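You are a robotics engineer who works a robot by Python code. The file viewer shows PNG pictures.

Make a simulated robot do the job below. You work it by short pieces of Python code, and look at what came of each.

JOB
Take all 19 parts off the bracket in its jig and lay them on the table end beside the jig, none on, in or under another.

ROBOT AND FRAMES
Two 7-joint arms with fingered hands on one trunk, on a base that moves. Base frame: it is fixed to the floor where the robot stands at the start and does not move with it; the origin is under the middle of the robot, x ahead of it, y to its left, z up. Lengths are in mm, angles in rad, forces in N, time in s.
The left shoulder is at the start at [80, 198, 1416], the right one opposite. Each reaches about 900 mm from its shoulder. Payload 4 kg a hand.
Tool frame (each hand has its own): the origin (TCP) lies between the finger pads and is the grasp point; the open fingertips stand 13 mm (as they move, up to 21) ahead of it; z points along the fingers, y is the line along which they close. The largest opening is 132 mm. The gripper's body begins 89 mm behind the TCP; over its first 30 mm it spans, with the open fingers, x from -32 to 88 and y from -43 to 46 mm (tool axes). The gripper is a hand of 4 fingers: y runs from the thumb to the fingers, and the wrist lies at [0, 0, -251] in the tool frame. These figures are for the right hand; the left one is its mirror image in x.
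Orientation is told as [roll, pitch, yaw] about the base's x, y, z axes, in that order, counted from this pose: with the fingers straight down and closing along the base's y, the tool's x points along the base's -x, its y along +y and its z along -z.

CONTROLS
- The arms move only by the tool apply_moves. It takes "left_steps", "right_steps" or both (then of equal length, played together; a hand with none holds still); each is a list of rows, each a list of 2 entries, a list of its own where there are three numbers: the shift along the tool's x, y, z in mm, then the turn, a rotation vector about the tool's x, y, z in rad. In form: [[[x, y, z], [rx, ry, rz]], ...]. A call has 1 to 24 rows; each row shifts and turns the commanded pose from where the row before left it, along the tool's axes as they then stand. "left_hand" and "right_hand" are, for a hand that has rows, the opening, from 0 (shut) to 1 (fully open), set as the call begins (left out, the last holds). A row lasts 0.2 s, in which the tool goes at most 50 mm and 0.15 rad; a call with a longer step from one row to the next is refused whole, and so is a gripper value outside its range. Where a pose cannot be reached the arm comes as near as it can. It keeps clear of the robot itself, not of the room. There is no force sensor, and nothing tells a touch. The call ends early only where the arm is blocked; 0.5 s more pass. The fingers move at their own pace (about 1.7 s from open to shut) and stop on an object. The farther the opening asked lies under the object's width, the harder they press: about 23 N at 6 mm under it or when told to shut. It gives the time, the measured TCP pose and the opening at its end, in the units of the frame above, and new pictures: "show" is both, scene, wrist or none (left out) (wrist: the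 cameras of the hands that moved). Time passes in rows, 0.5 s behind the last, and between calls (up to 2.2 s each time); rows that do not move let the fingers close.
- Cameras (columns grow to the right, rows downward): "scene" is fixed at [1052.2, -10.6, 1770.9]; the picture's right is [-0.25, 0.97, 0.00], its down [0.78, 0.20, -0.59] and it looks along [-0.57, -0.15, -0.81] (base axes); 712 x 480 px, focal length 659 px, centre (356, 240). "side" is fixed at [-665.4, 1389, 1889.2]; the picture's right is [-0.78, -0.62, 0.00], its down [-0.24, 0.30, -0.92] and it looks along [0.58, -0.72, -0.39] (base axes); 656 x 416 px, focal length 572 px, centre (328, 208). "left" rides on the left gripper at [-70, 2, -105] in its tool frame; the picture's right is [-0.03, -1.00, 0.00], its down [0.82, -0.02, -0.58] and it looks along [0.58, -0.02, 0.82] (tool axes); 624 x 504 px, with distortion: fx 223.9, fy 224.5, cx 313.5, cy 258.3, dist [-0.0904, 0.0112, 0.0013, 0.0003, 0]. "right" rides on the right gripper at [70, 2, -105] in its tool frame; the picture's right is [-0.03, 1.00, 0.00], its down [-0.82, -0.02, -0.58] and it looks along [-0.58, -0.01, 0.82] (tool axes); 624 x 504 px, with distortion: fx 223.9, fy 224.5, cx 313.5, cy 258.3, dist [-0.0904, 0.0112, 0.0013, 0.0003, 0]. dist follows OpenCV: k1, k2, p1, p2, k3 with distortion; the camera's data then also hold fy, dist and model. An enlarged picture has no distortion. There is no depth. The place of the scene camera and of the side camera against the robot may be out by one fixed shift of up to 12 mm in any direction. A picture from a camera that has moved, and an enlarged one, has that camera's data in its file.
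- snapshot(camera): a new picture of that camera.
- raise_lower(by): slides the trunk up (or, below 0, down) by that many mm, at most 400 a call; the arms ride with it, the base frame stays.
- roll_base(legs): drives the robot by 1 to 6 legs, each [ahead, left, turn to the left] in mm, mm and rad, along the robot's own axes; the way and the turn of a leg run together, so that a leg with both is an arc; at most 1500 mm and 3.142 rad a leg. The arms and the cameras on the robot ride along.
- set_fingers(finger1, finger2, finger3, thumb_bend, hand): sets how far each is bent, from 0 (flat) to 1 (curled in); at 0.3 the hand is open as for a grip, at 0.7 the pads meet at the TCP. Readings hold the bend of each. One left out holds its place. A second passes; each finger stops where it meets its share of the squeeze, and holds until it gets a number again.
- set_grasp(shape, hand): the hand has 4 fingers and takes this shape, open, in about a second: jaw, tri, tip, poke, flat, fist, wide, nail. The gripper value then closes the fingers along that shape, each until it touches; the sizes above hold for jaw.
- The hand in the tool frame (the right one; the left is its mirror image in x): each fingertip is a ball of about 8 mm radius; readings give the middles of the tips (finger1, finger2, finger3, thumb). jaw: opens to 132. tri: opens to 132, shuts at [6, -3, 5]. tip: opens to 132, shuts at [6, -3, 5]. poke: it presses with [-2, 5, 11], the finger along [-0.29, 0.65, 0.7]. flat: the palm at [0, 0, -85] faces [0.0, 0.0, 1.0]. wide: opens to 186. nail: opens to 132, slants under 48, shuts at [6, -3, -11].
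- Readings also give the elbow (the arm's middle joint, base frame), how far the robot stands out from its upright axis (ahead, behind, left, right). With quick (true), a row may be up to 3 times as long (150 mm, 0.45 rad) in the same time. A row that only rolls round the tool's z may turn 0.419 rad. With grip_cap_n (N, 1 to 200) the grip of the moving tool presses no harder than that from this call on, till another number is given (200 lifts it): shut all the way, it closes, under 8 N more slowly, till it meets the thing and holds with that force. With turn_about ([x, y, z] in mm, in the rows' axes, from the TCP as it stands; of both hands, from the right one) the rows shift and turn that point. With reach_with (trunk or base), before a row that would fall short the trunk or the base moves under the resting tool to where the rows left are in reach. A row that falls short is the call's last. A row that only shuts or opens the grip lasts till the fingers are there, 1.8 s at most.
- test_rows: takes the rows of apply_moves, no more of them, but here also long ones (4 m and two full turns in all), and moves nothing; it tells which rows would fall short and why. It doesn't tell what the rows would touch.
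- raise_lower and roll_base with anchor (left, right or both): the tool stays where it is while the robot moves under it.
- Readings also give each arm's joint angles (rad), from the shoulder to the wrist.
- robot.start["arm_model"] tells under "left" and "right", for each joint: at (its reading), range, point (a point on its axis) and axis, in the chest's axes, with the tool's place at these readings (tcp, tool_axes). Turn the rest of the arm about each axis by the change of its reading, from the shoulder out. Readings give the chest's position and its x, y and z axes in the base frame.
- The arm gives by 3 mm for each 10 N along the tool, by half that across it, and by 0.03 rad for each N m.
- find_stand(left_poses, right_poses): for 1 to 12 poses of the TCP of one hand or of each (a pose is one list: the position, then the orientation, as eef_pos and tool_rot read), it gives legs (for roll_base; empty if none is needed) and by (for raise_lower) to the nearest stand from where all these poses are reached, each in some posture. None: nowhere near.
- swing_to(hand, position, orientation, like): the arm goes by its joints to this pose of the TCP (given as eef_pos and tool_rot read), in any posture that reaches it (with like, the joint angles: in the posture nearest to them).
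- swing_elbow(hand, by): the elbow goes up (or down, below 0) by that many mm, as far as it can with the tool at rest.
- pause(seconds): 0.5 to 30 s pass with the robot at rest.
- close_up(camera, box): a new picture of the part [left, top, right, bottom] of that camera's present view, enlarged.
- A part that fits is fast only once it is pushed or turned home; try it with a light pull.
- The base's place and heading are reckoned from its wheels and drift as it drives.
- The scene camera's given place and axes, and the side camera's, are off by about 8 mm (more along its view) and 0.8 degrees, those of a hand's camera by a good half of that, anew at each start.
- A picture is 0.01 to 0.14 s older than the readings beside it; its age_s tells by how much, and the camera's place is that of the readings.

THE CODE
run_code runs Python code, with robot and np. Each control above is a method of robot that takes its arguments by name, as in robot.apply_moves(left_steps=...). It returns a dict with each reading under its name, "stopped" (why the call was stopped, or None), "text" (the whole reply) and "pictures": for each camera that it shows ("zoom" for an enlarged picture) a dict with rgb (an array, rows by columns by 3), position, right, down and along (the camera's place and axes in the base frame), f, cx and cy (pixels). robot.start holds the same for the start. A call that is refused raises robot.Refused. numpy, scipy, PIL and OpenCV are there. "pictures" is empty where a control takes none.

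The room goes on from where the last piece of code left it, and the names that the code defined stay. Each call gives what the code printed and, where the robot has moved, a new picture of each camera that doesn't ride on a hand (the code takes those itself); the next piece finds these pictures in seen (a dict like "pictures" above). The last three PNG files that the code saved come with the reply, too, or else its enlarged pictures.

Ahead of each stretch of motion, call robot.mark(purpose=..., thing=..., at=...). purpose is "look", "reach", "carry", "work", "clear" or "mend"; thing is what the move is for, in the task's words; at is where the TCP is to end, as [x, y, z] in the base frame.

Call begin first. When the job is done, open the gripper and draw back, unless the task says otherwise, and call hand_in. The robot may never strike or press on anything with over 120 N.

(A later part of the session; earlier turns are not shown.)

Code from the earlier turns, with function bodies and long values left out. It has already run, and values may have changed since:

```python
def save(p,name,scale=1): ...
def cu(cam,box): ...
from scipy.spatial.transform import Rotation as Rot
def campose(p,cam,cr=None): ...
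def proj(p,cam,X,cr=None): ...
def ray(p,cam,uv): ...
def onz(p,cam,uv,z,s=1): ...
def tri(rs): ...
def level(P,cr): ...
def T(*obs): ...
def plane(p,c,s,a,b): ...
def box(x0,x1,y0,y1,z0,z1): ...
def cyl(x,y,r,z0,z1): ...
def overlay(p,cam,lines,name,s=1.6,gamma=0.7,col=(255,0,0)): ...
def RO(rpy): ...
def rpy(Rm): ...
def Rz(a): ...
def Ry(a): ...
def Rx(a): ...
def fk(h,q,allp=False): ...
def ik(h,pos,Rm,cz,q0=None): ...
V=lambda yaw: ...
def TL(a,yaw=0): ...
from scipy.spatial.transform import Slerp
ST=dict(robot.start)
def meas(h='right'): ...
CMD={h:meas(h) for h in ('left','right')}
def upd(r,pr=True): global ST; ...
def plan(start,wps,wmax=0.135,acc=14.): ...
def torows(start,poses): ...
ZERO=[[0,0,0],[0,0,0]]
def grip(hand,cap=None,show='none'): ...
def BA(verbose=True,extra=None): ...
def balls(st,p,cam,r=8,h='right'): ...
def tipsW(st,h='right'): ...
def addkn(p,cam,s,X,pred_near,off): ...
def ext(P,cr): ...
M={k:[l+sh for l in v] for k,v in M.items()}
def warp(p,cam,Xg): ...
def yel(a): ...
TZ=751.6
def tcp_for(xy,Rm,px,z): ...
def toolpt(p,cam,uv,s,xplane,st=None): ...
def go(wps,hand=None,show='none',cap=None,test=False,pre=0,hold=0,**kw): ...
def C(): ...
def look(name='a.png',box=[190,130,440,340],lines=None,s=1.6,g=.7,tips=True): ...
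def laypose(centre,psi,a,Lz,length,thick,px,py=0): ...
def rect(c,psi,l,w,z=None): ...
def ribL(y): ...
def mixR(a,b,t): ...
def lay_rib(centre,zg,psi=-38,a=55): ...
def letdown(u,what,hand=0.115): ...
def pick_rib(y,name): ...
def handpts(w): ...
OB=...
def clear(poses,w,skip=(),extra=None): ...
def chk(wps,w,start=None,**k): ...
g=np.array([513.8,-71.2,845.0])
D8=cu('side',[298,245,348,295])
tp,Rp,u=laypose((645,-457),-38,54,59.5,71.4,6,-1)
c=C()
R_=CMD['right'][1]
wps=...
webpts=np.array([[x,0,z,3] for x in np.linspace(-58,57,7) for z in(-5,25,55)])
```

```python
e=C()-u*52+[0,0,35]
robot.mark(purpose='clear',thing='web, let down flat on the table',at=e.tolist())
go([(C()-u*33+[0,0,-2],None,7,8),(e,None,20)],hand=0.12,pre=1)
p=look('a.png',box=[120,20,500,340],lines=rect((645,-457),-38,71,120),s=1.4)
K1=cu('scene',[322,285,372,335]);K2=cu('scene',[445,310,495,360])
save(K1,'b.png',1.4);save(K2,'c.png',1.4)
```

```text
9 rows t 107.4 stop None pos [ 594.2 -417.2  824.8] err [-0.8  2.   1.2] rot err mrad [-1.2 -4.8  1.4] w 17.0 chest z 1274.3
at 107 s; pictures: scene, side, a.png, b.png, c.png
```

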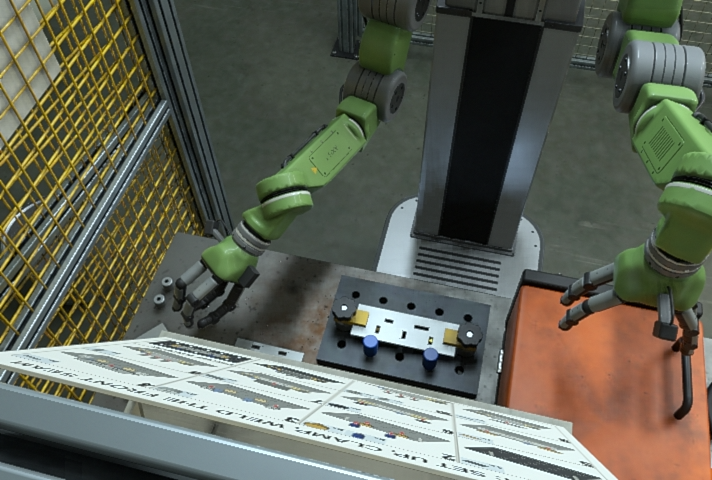

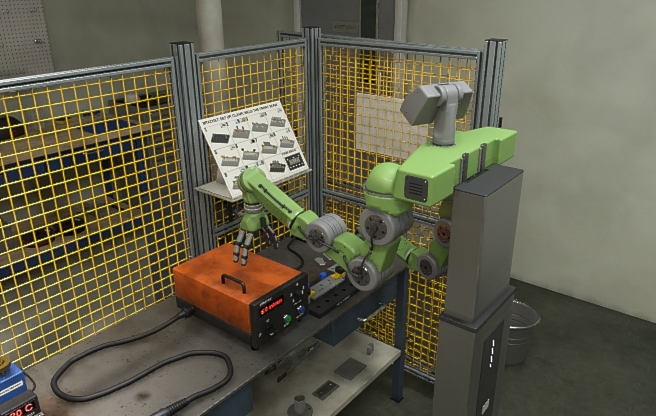

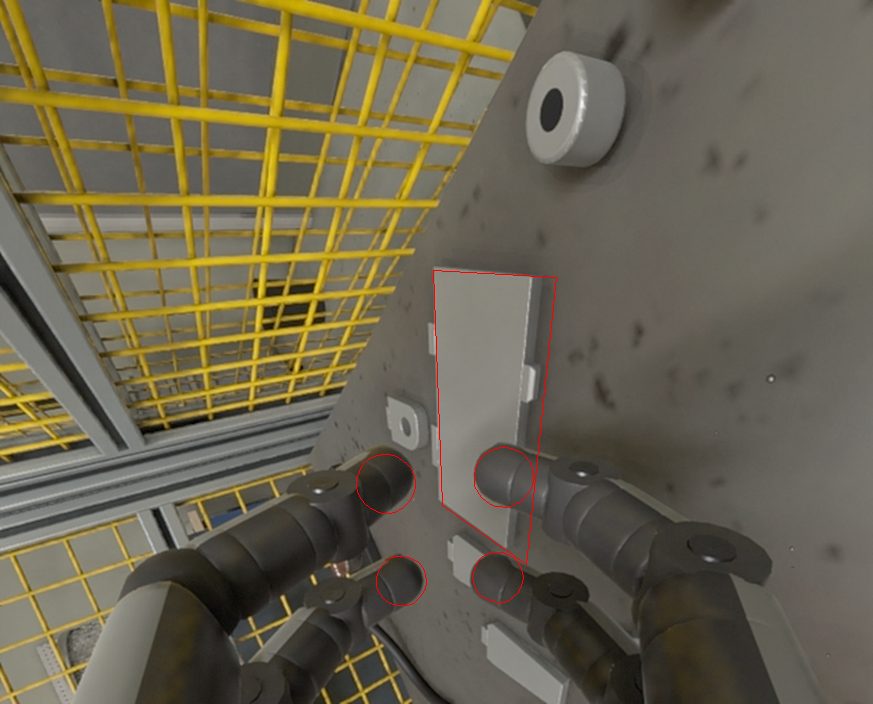

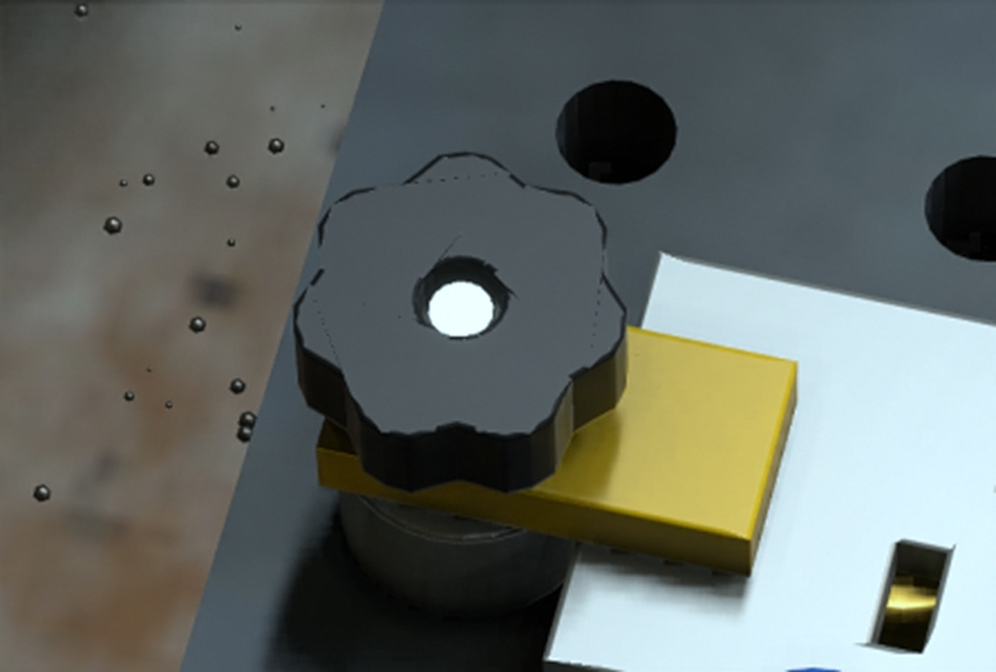

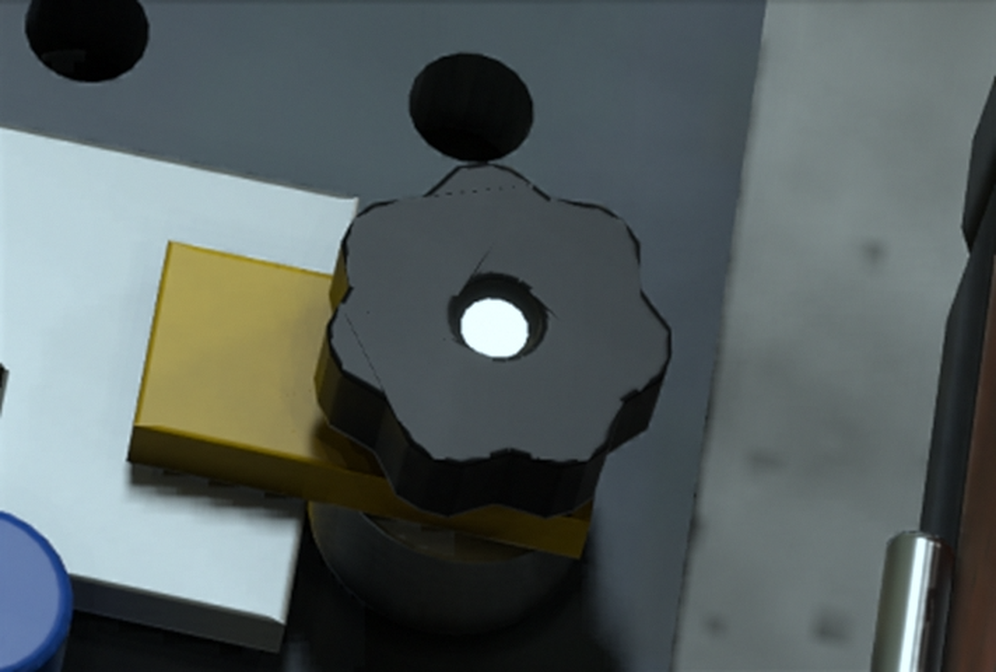

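```python
def plan(start,wps,wmax=0.135,acc=14.,wroll=0.36):
    Ps=[np.array(start[0],float)]+[np.array(w[0],float) for w in wps];Rs=[start[1]]
    for w in wps:Rs.append(Rs[-1] if w[1] is None else w[1])
    n=len(wps);N=200
    u=np.linspace(0,n,n*N+1);X=np.array([np.interp(u,range(n+1),[p[k] for p in Ps]) for k in range(3)]).T
    for i in range(1,n):
        b=wps[i-1][3] if len(wps[i-1])>3 else 0
        la=np.linalg.norm(Ps[i]-Ps[i-1]);lb=np.linalg.norm(Ps[i+1]-Ps[i])
        if b>0 and la>1 and lb>1:
            ia=int(N*min(b/la,.5));ib=int(N*min(b/lb,.5));A=X[i*N-ia].copy();B=X[i*N+ib].copy()
            t=np.r_[np.linspace(0,.5,ia+1),np.linspace(.5,1,ib+1)[1:]][:,None]
            X[i*N-ia:i*N+ib+1]=(1-t)**2*A+2*t*(1-t)*Ps[i]+t*t*B
    sl=Slerp(range(n+1),Rot.from_matrix(Rs));RR=sl(u)
    ds=np.linalg.norm(np.diff(X,axis=0),axis=1)+1e-9;rv=(RR[:-1].inv()*RR[1:]).as_rotvec();da=np.linalg.norm(rv,axis=1)
    pure=np.linalg.norm(rv[:,:2],axis=1)<1e-9;W=np.where(pure,wroll,wmax)
    bad=np.where(~pure)[0]
    if len(bad):
        ca=np.cumsum(da)
        for i in np.where(pure)[0]:
            if np.abs(ca[bad]-ca[i]).min()<wmax:W[i]=wmax
    v=np.repeat([float(w[2]) for w in wps],N)
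    v=np.minimum(v,np.where(da>1e-9,np.maximum(ds/np.maximum(da,1e-12)*W,5),99))
    v[0]=min(v[0],10);v[-1]=min(v[-1],8)
    for i in range(1,len(v)):v[i]=min(v[i],np.sqrt(v[i-1]**2+2*acc*ds[i]))
    for i in range(len(v)-2,-1,-1):v[i]=min(v[i],np.sqrt(v[i+1]**2+2*acc*ds[i]))
    t=np.r_[0,np.cumsum(np.maximum(ds/v,da/W))];k=max(1,int(np.ceil(t[-1]-1e-6)))
    uu=np.interp(np.linspace(0,t[-1],k+1)[1:],t,u)
    return [(np.array([np.interp(a,u,X[:,j]) for j in range(3)]),sl(min(a,n)).as_matrix()) for a in uu]
def torows(start,poses):
    rows=[];p0,r0=start
    for p,r in poses:
        rows.append([[round(float(a),3)+0. for a in r0.T@(p-p0)],[round(float(a),6)+0. for a in Rot.from_matrix(r0.T@r).as_rotvec()]]);p0,r0=p,r
    return rows
KR=np.array([523.1,-176.3,821.3]);KL=np.array([523.2,33.5,821.3])
np.set_printoptions(precision=2)
for y in(-125,-120,0,90,205,210):
    print(y,ik('right',KR,V(y),1274,q0=[0,0,.9,.8,2.2,2.4,0.75-np.radians(y)]))
np.set_printoptions(precision=1)
wps=[([545,-290,862],V(20),40,50),(KR+[0,0,38],V(-120),35,18),(KR,None,14)]
chk(wps,40);go(wps,test=True)
```

```text
-125 (array([-0.05, -0.08,  0.95,  0.97,  2.28,  2.33,  2.94]), np.float64(0.000153130405375476))
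-120 (array([-0.05, -0.08,  0.95,  0.97,  2.28,  2.33,  2.85]), np.float64(0.00015311966529892046))
0 (array([-0.05, -0.08,  0.95,  0.97,  2.28,  2.33,  0.76]), np.float64(0.00015287489961138555))
90 (array([-0.05, -0.08,  0.95,  0.97,  2.28,  2.33, -0.81]), np.float64(0.00015301754650359143))
205 (array([-0.05, -0.08,  0.95,  0.97,  2.28,  2.33, -2.82]), np.float64(0.0001531735451936598))
210 (array([-0.05, -0.08,  0.95,  0.97,  2.28,  2.33, -2.91]), np.float64(0.0001531718403207754))
clearance {'base': 17.4, 'knobR': 1.3}
19 rows every row is in reach
right fingertips at the last pose, as now bent (base frame): [[546.0, -168.0, 816.0], [527.0, -199.0, 817.0], [501.0, -184.0, 816.0], [518.0, -152.0, 816.0]]
at 107 s; pictures: scene, side
```

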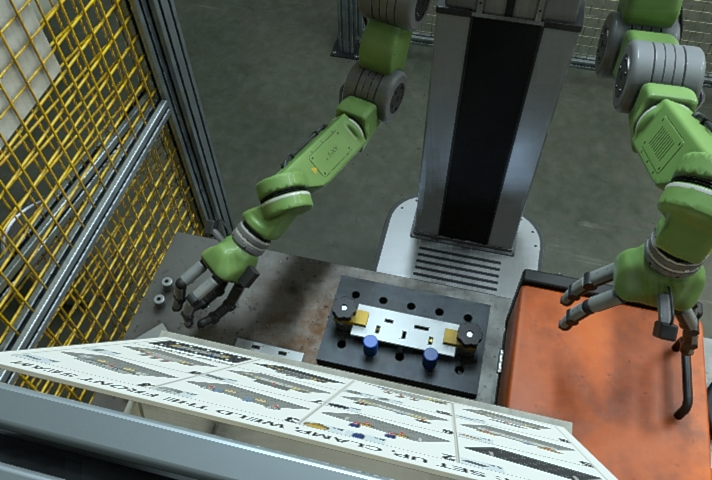

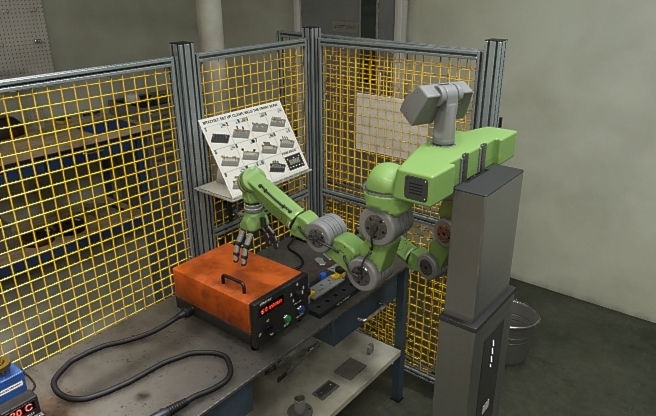

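```python
robot.mark(purpose='reach',thing='right clamp knob',at=KR.tolist())
go(wps,hand=0.31)
print(ST['right_joint angles'],[l for l in ST['text'].split('\n') if 'right joints allow' in l])
KN0=look('a.png',box=[240,170,390,330],lines=cyl(KR[0],KR[1],20,808,823.5),s=1.6,g=.5)
D9=cu('side',[318,252,358,288]);save(D9,'b.png',1.5)
```

```text
Traceback (most recent call last):
  File "code47", line 3, in <module>
    go(wps,hand=0.31)
    ~~^^^^^^^^^^^^^^^
  File "code25", line 13, in go
    r=robot.apply_moves(**a);CMD['right']=poses[k-1];rows=rows[k:];poses=poses[k:];print(k,'rows',end=' ');upd(r)
Refused: row 10 steps farther than a row can; nothing moved
at 107 s; pictures: scene, side
```

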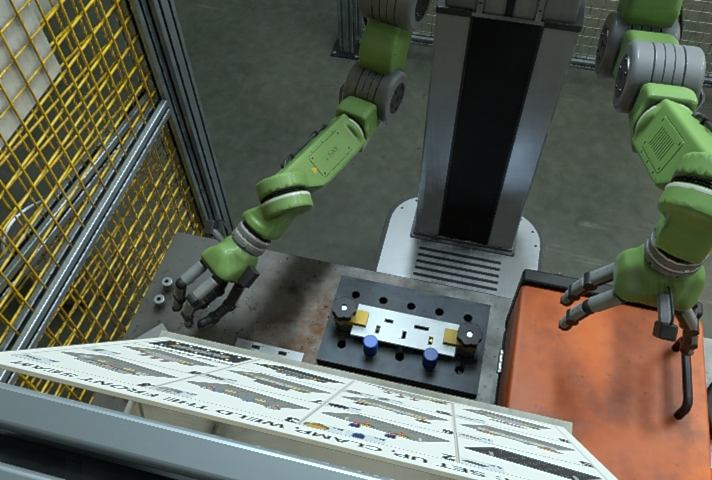

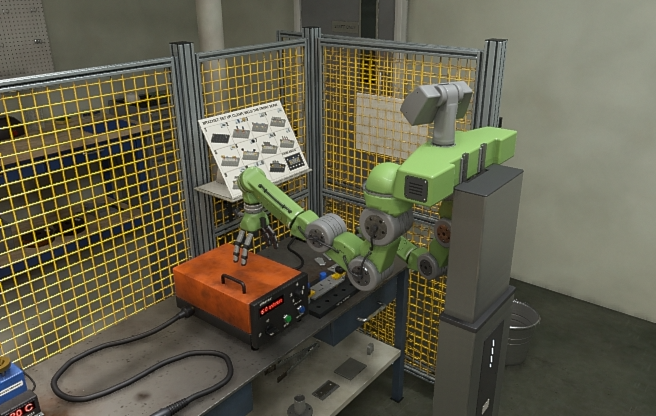

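```python
import functools
plan.__defaults__=(0.14,14.,0.14)
wps=[([548,-290,858],V(-20),40,50),(KR+[0,0,22],V(-120),35,12),(KR,None,14)]
ps=plan(CMD['right'],wps,wmax=.148,wroll=.148);print(len(ps));chk(wps,40)
robot.mark(purpose='reach',thing='right clamp knob',at=KR.tolist())
go(wps,hand=0.31,wmax=.148,wroll=.148)
print(ST['right_joint angles'],[l for l in ST['text'].split('\n') if 'right joints allow' in l])
KN0=look('a.png',box=[240,170,390,330],lines=cyl(KR[0],KR[1],20,808,823.5),s=1.6,g=.5)
D9=cu('side',[318,252,358,288]);save(D9,'b.png',1.5)
```

```text
24
clearance {'base': 17.4, 'knobR': 1.3}
24 rows t 112.7 stop None pos [ 524.  -176.   822.7] err [0.9 0.3 1.4] rot err mrad [-3.2 -1.6 -0.6] w 42.1 chest z 1273.6
[-0.051, 0.298, 0.115, 1.609, 1.976, 2.716, 2.553] ["right joints allow a turn about the tool's z of: [0.524, -6.109]"]
at 113 s; pictures: scene, side, a.png, b.png
```

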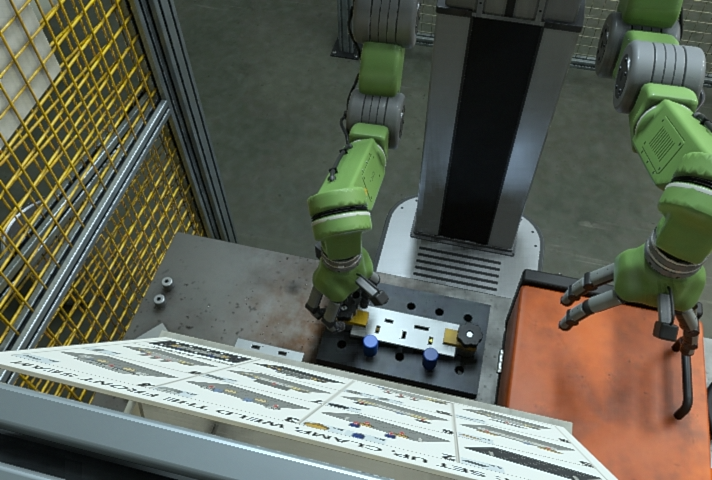

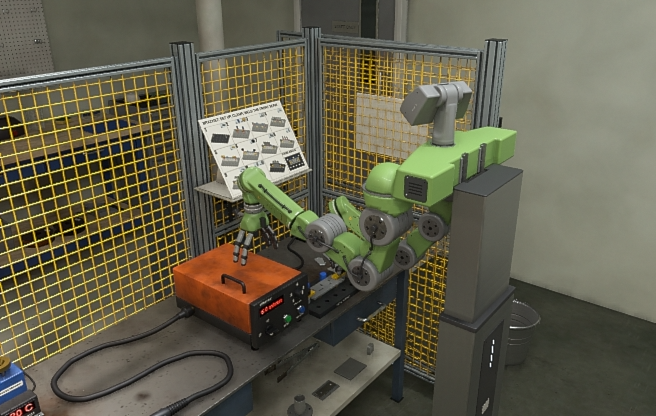

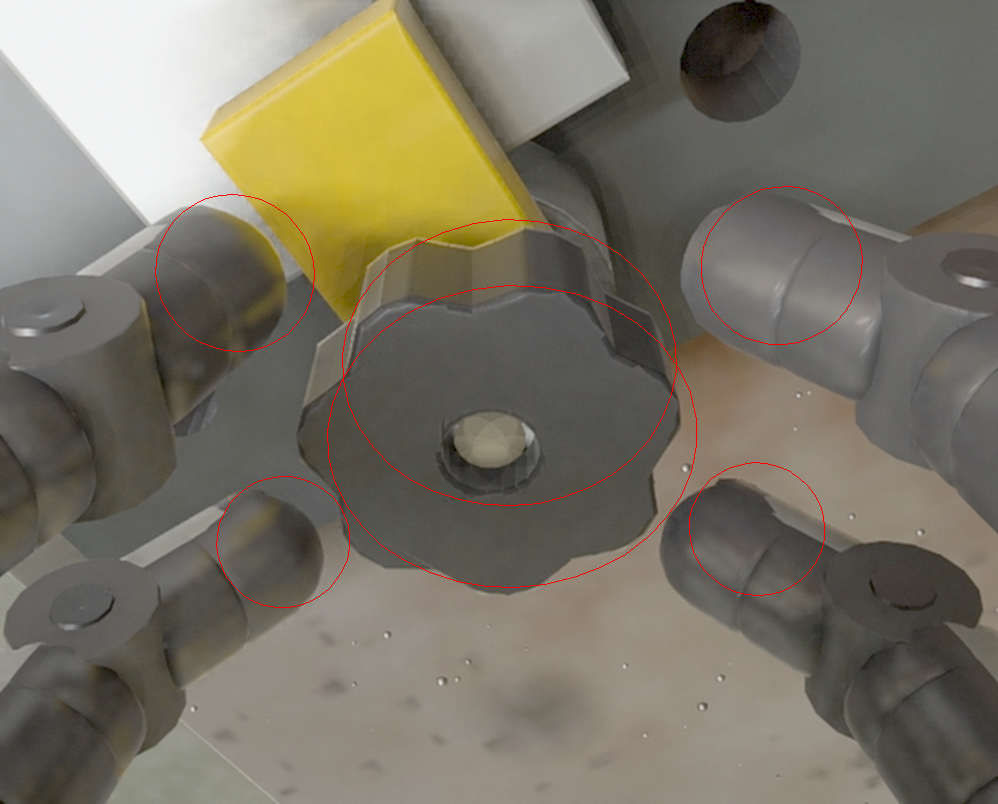

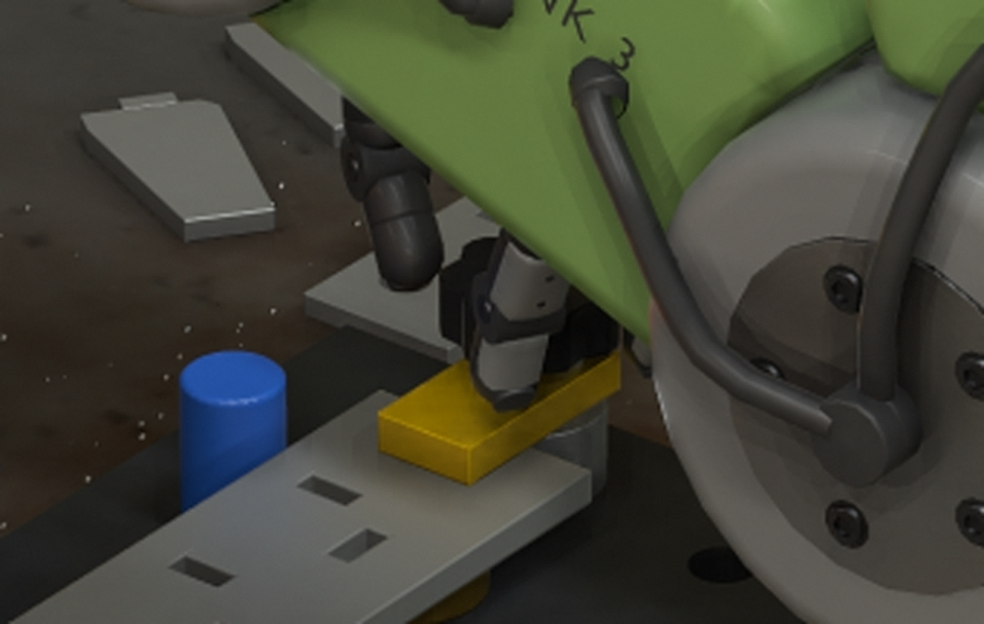

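```python
def roll(angle,hand=None,pre=0,step=0.38,dz=0):
    """angle: about base z (ccw +), tool pointing down"""
    n=int(np.ceil(abs(angle)/step+0.6));w=np.ones(n);w[0]=.55
    if n>2:w[-1]=.85
    w=w/w.sum()*angle
    rows=[ZERO]*pre+[[[0,0,0],[0,0,-float(a)]] for a in w]
    a=dict(right_steps=rows)
    if hand is not None:a['right_hand']=float(hand)
    r=robot.apply_moves(**a);CMD['right']=(CMD['right'][0],CMD['right'][1]@Rz(-angle));print(len(rows),'rows',end=' ');upd(r)
    print(ST['right_joint angles'],ST['right_fingertips'])
    if r['stopped']:print(r['text']);raise RuntimeError('stopped')
grip(0.0)
KN1=look('a.png',box=[240,170,390,330],s=1.3,g=.5,tips=False)
robot.mark(purpose='work',thing='unscrew the right clamp knob',at=KR.tolist())
roll(1.6,step=.25)
KN2=look('b.png',box=[240,170,390,330],s=1.3,g=.5,tips=False)
D10=cu('side',[318,252,358,288]);save(D10,'c.png',1.5)
```

```text
t 114.8 stop None pos [ 522.6 -176.7  821.9] err [-0.5 -0.4  0.6] rot err mrad [-1.5 -2.6  1.4] w 17.9 chest z 1273.6
tips [[18.3, 16.4, 4.2], [-17.4, 15.7, 4.0], [-18.1, -15.4, 3.7], [19.3, -14.7, 4.3]] bend [0.66, 0.66, 0.66, 0.65]
7 rows t 116.6 stop None pos [ 523.1 -176.9  822.2] err [ 0.  -0.6  0.9] rot err mrad [-4.1 -1.2  0.4] w 17.7 chest z 1273.6
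[-0.049, 0.185, 0.349, 1.457, 2.047, 2.634, 1.021] [[18.3, 16.4, 4.2], [-17.4, 15.7, 4.0], [-18.1, -15.4, 3.7], [18.8, -14.1, 4.0]]
at 117 s; pictures: scene, side, a.png, b.png, c.png
```

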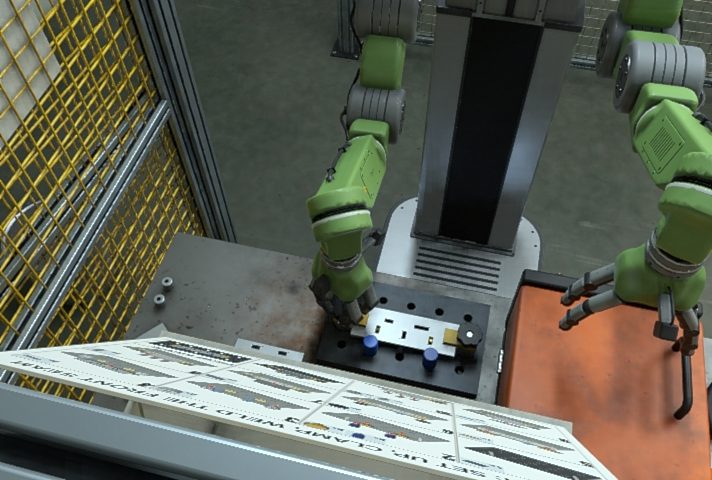

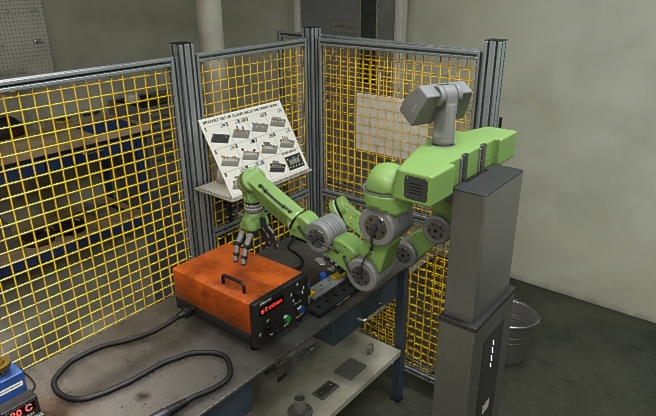

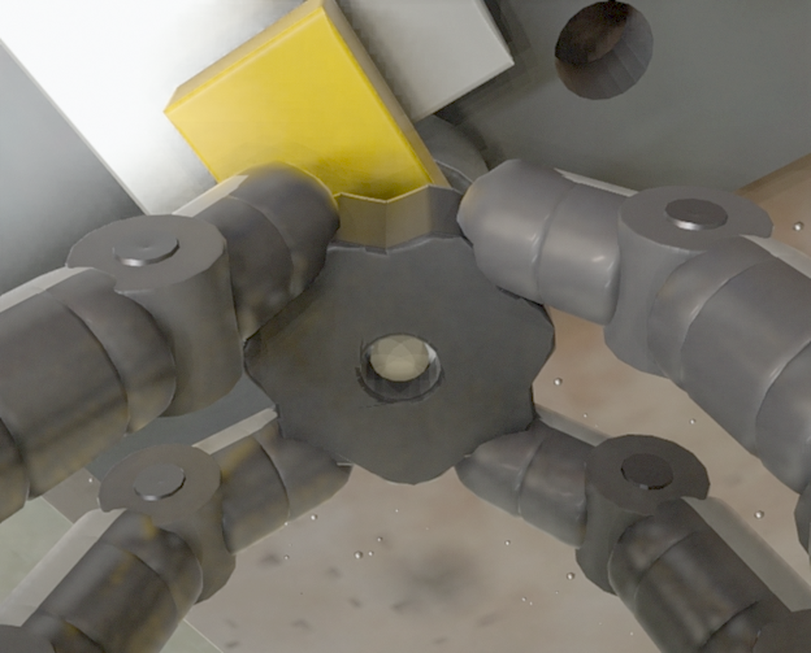

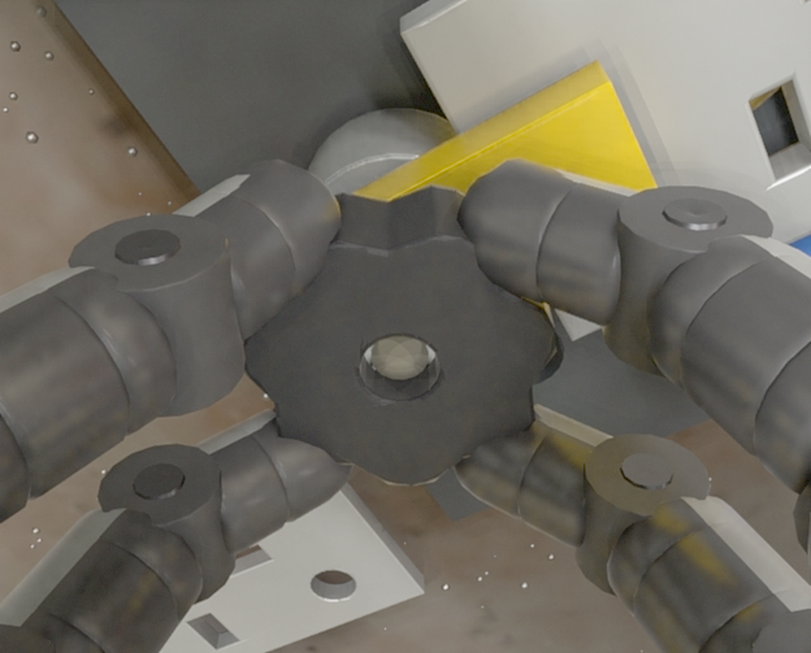

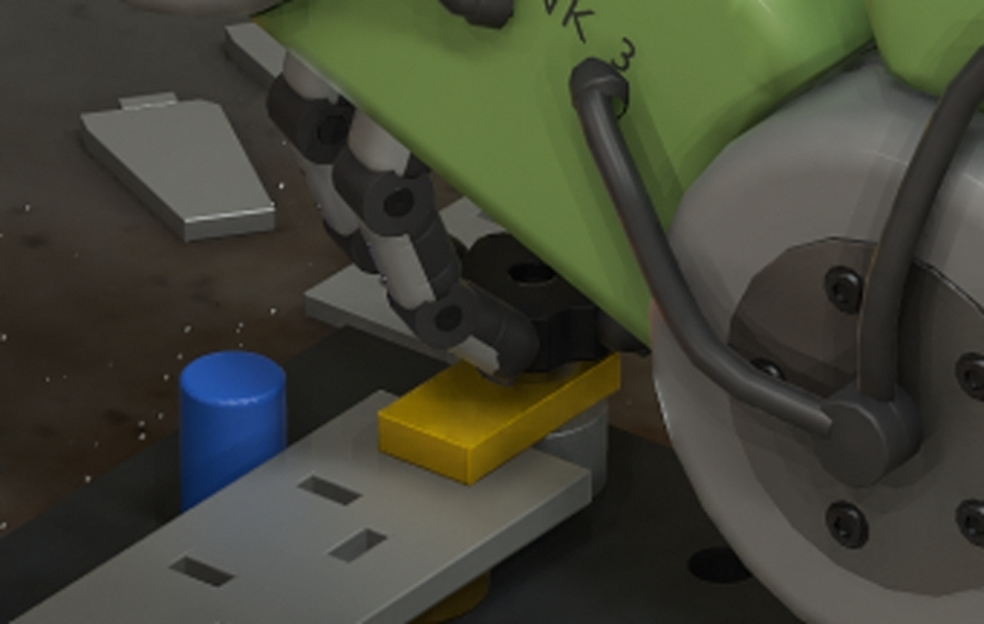

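```python
go([(KR+[0,0,4],None,2)])
KN3=look('b.png',box=[240,170,390,330],s=1.3,g=.5,tips=False)
D11=cu('side',[318,252,358,288]);save(D11,'c.png',1.5);print(ST['right_fingertips'])
```

```text
2 rows t 117.4 stop None pos [ 523.7 -175.8  822.4] err [ 0.6  0.5 -2.9] rot err mrad [-0.4  1.4  1.4] w 17.1 chest z 1273.3
[[17.8, 13.8, 4.6], [-17.4, 15.7, 4.0], [-17.7, -13.6, 4.2], [18.8, -14.1, 4.0]]
at 117 s; pictures: scene, side, b.png, c.png
```

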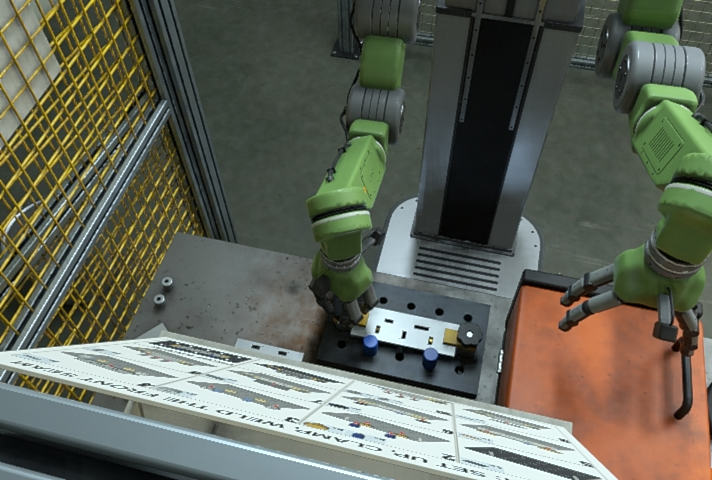

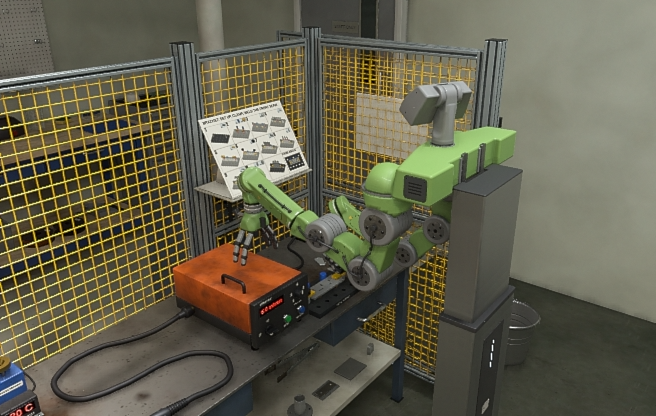

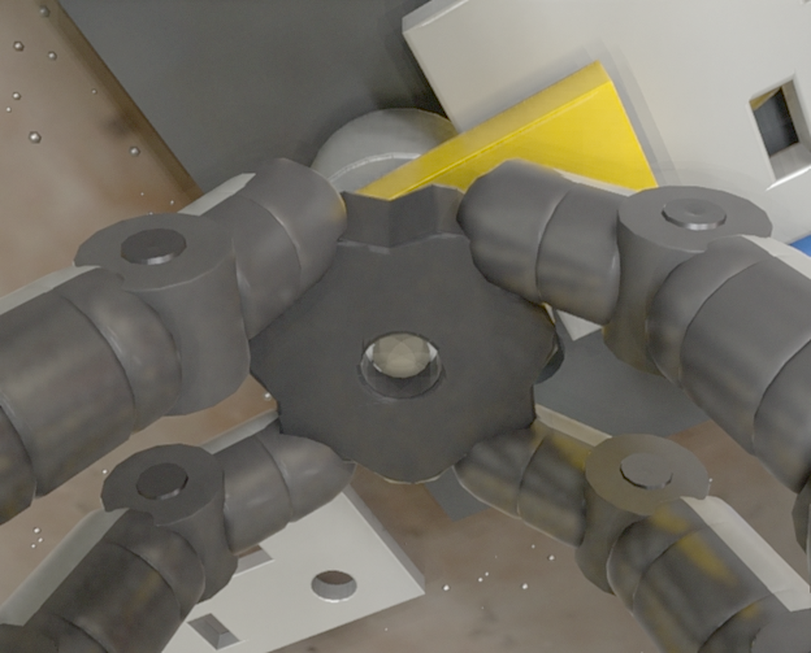

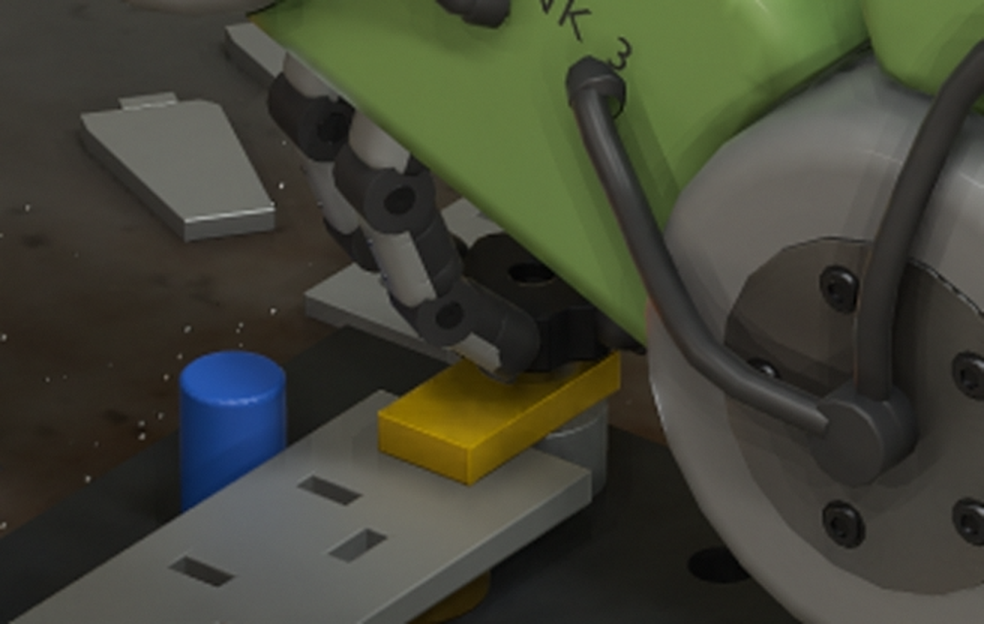

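```python
roll(1.9)
KN4=look('a.png',box=[240,170,390,330],s=1.3,g=.5,tips=False)
if meas()[0][2]-C()[2]<-1.0:
    roll(1.95)
    KN5=look('b.png',box=[240,170,390,330],s=1.3,g=.5,tips=False)
D12=cu('side',[318,252,358,288]);save(D12,'c.png',1.5)
```

```text
6 rows t 119.1 stop None pos [ 524.8 -175.3  822. ] err [ 1.7  1.  -3.3] rot err mrad [-4.3 -1.3  7.4] w 17.1 chest z 1273.5
[-0.051, 0.028, 0.684, 1.22, 2.155, 2.496, -0.771] [[18.9, 15.0, 3.7], [-17.4, 15.7, 4.0], [-17.7, -13.6, 4.2], [18.8, -14.1, 4.0]]
6 rows t 120.8 stop None pos [ 523.3 -175.9  823. ] err [ 0.2  0.4 -2.3] rot err mrad [-0.4  2.   8.6] w 17.2 chest z 1273.2
[-0.049, -0.101, 1.0, 0.941, 2.281, 2.327, -2.602] [[18.9, 15.0, 3.7], [-17.4, 15.7, 4.0], [-18.2, -15.4, 4.2], [18.8, -14.1, 4.0]]
at 121 s; pictures: scene, side, a.png, b.png, c.png
```

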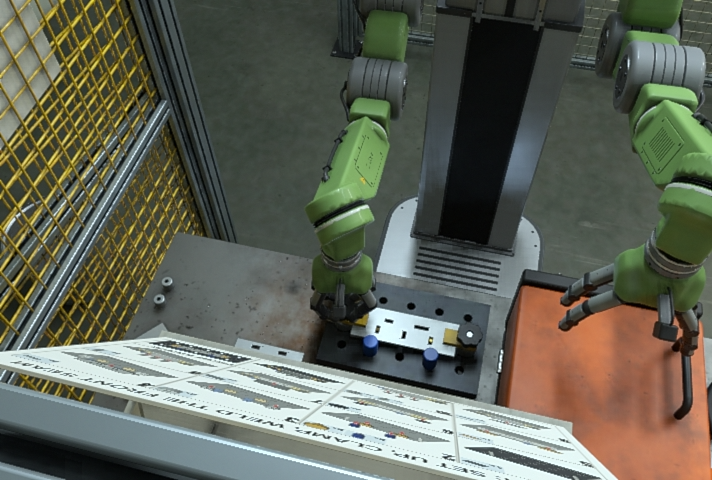

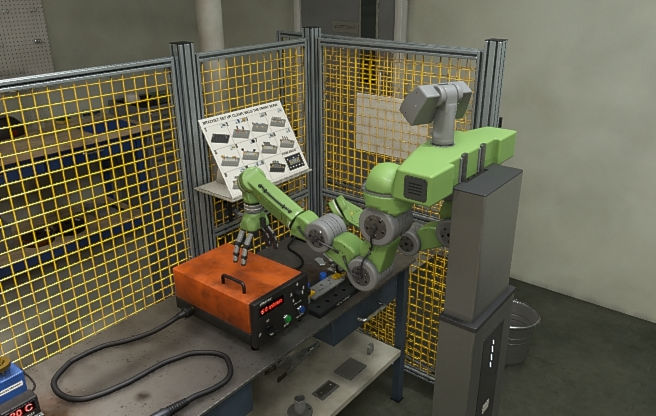

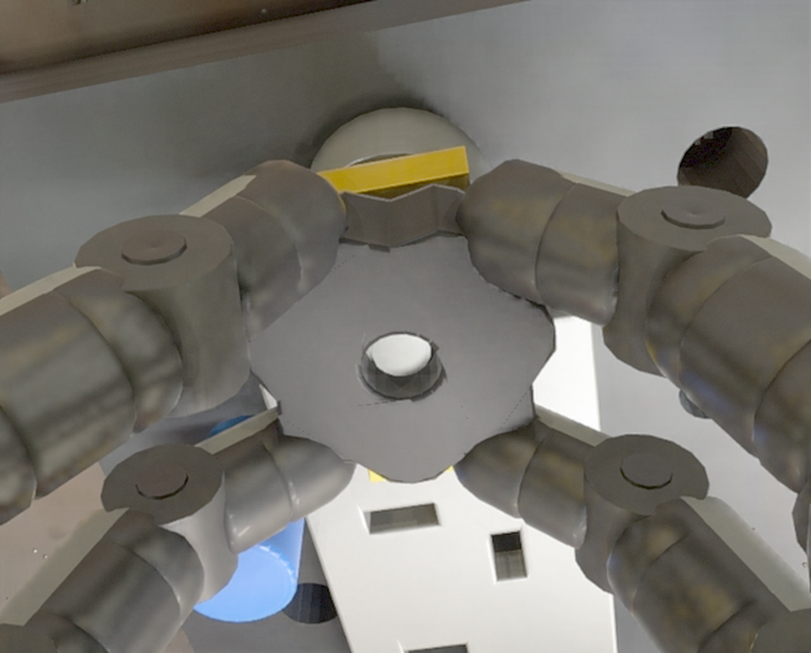

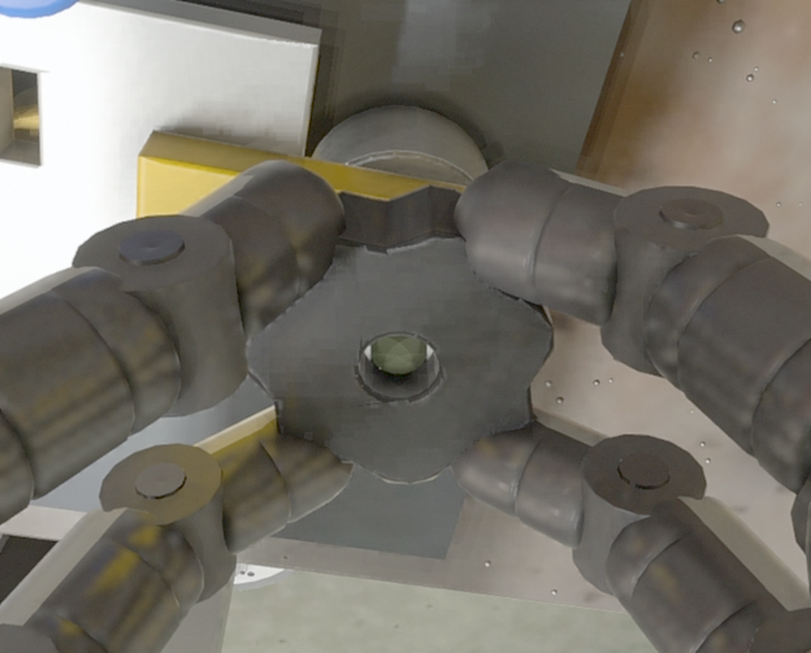

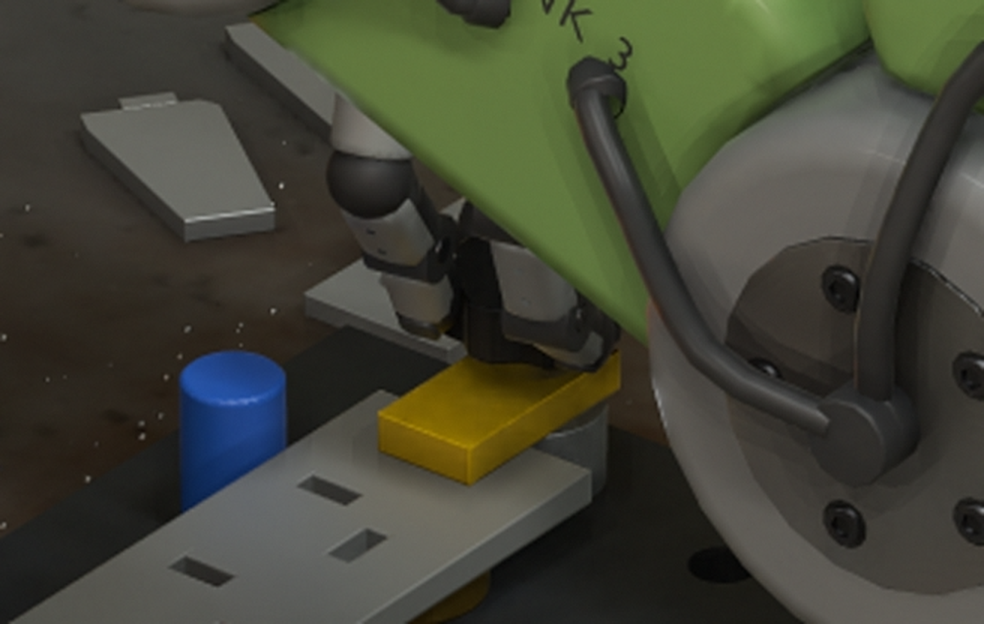

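```python
def roll(angle,hand=None,pre=0,step=0.40,dz=0):
    """angle: about base z (ccw +), tool pointing down; dz (up +) goes with the first, short row"""
    s=np.sign(angle);rest=abs(angle)-0.14;n=int(np.ceil(rest/step+0.25));w=np.ones(n);w[-1]=.75;w=w/w.sum()*rest*s
    rows=[ZERO]*pre+[[[0,0,-float(dz)],[0,0,-0.14*float(s)]]]+[[[0,0,0],[0,0,-float(a)]] for a in w]
    a=dict(right_steps=rows)
    if hand is not None:a['right_hand']=float(hand)
    r=robot.apply_moves(**a);CMD['right']=(CMD['right'][0]+[0,0,dz],CMD['right'][1]@Rz(-angle));print(len(rows),'rows',end=' ');upd(r)
    print('   j7',ST['right_joint angles'][6])
    if r['stopped']:print(r['text']);raise RuntimeError('stopped')
roll(-5.42,hand=0.31,pre=1,dz=-2.8)
KN6=look('a.png',box=[240,170,390,330],s=1.3,g=.5,tips=False)
roll(2.85,hand=0.0,pre=1,dz=4.5)
KN7=look('b.png',box=[240,170,390,330],s=1.3,g=.5,tips=False)
```

```text
16 rows t 125.2 stop None pos [ 523.4 -177.3  821.8] err [ 0.3 -1.  -0.7] rot err mrad [-5.3  0.6 -4.6] w 40.9 chest z 1273.6
   j7 2.517
10 rows t 128.3 stop None pos [ 523.9 -176.   825.5] err [ 0.8  0.3 -1.5] rot err mrad [ 2.1 -2.1  5.4] w 17.4 chest z 1274.4
   j7 -0.183
at 128 s; pictures: scene, side, a.png, b.png
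```

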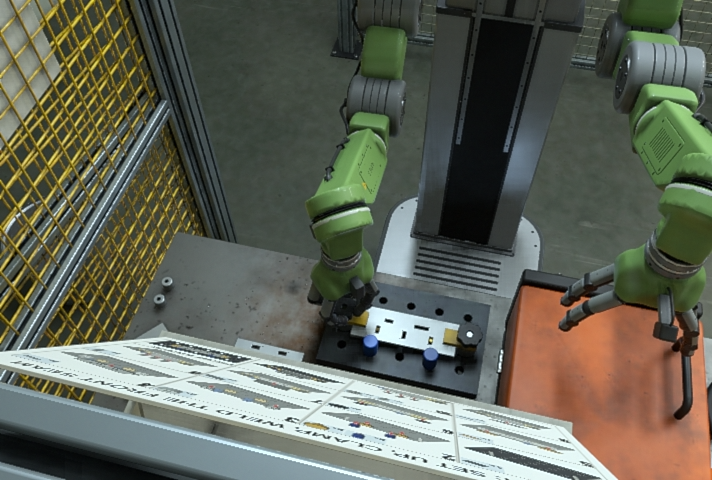

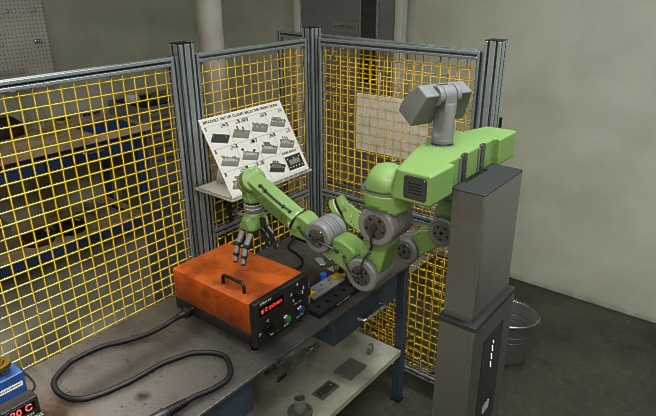

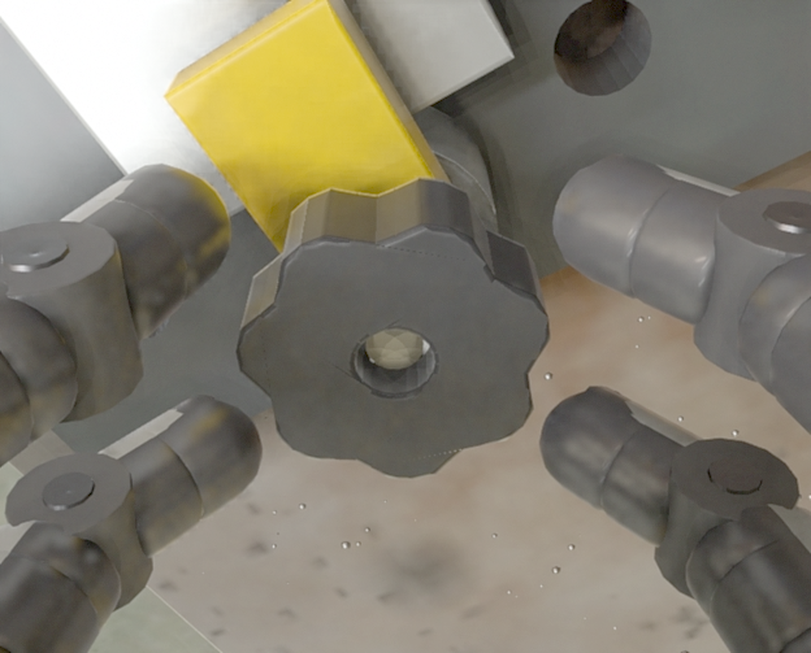

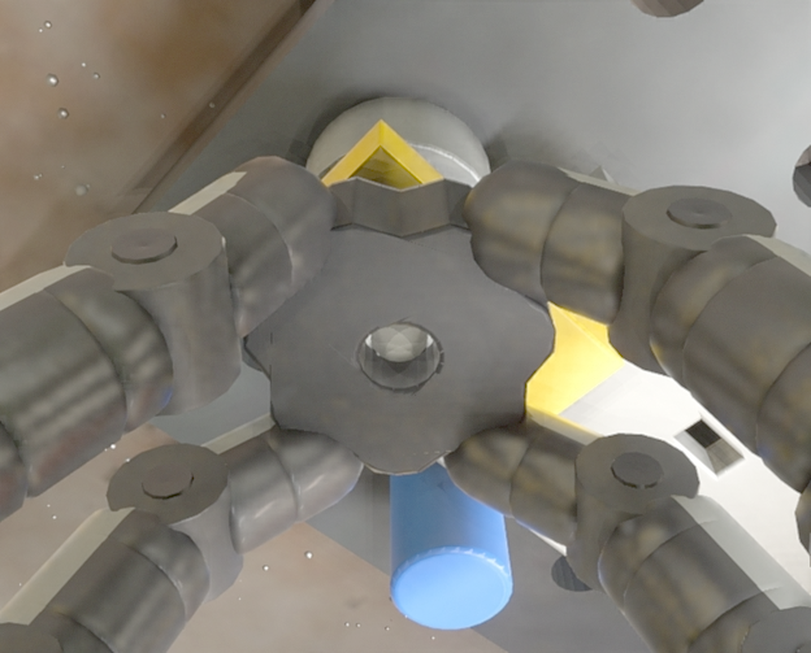

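```python
roll(2.75,dz=1.5)
KN8=look('b.png',box=[240,170,390,330],s=1.3,g=.5,tips=False)
D13=cu('side',[318,252,358,288]);save(D13,'c.png',1.5)
KS=cu('right',[285,215,345,275]);save(KS,'a.png',1.2)
```

```text
8 rows t 130.3 stop None pos [ 523.2 -176.3  825.8] err [ 0.1  0.  -2.7] rot err mrad [-4.   7.   6.6] w 17.3 chest z 1273.5
   j7 -2.761
at 130 s; pictures: scene, side, b.png, c.png, a.png
```

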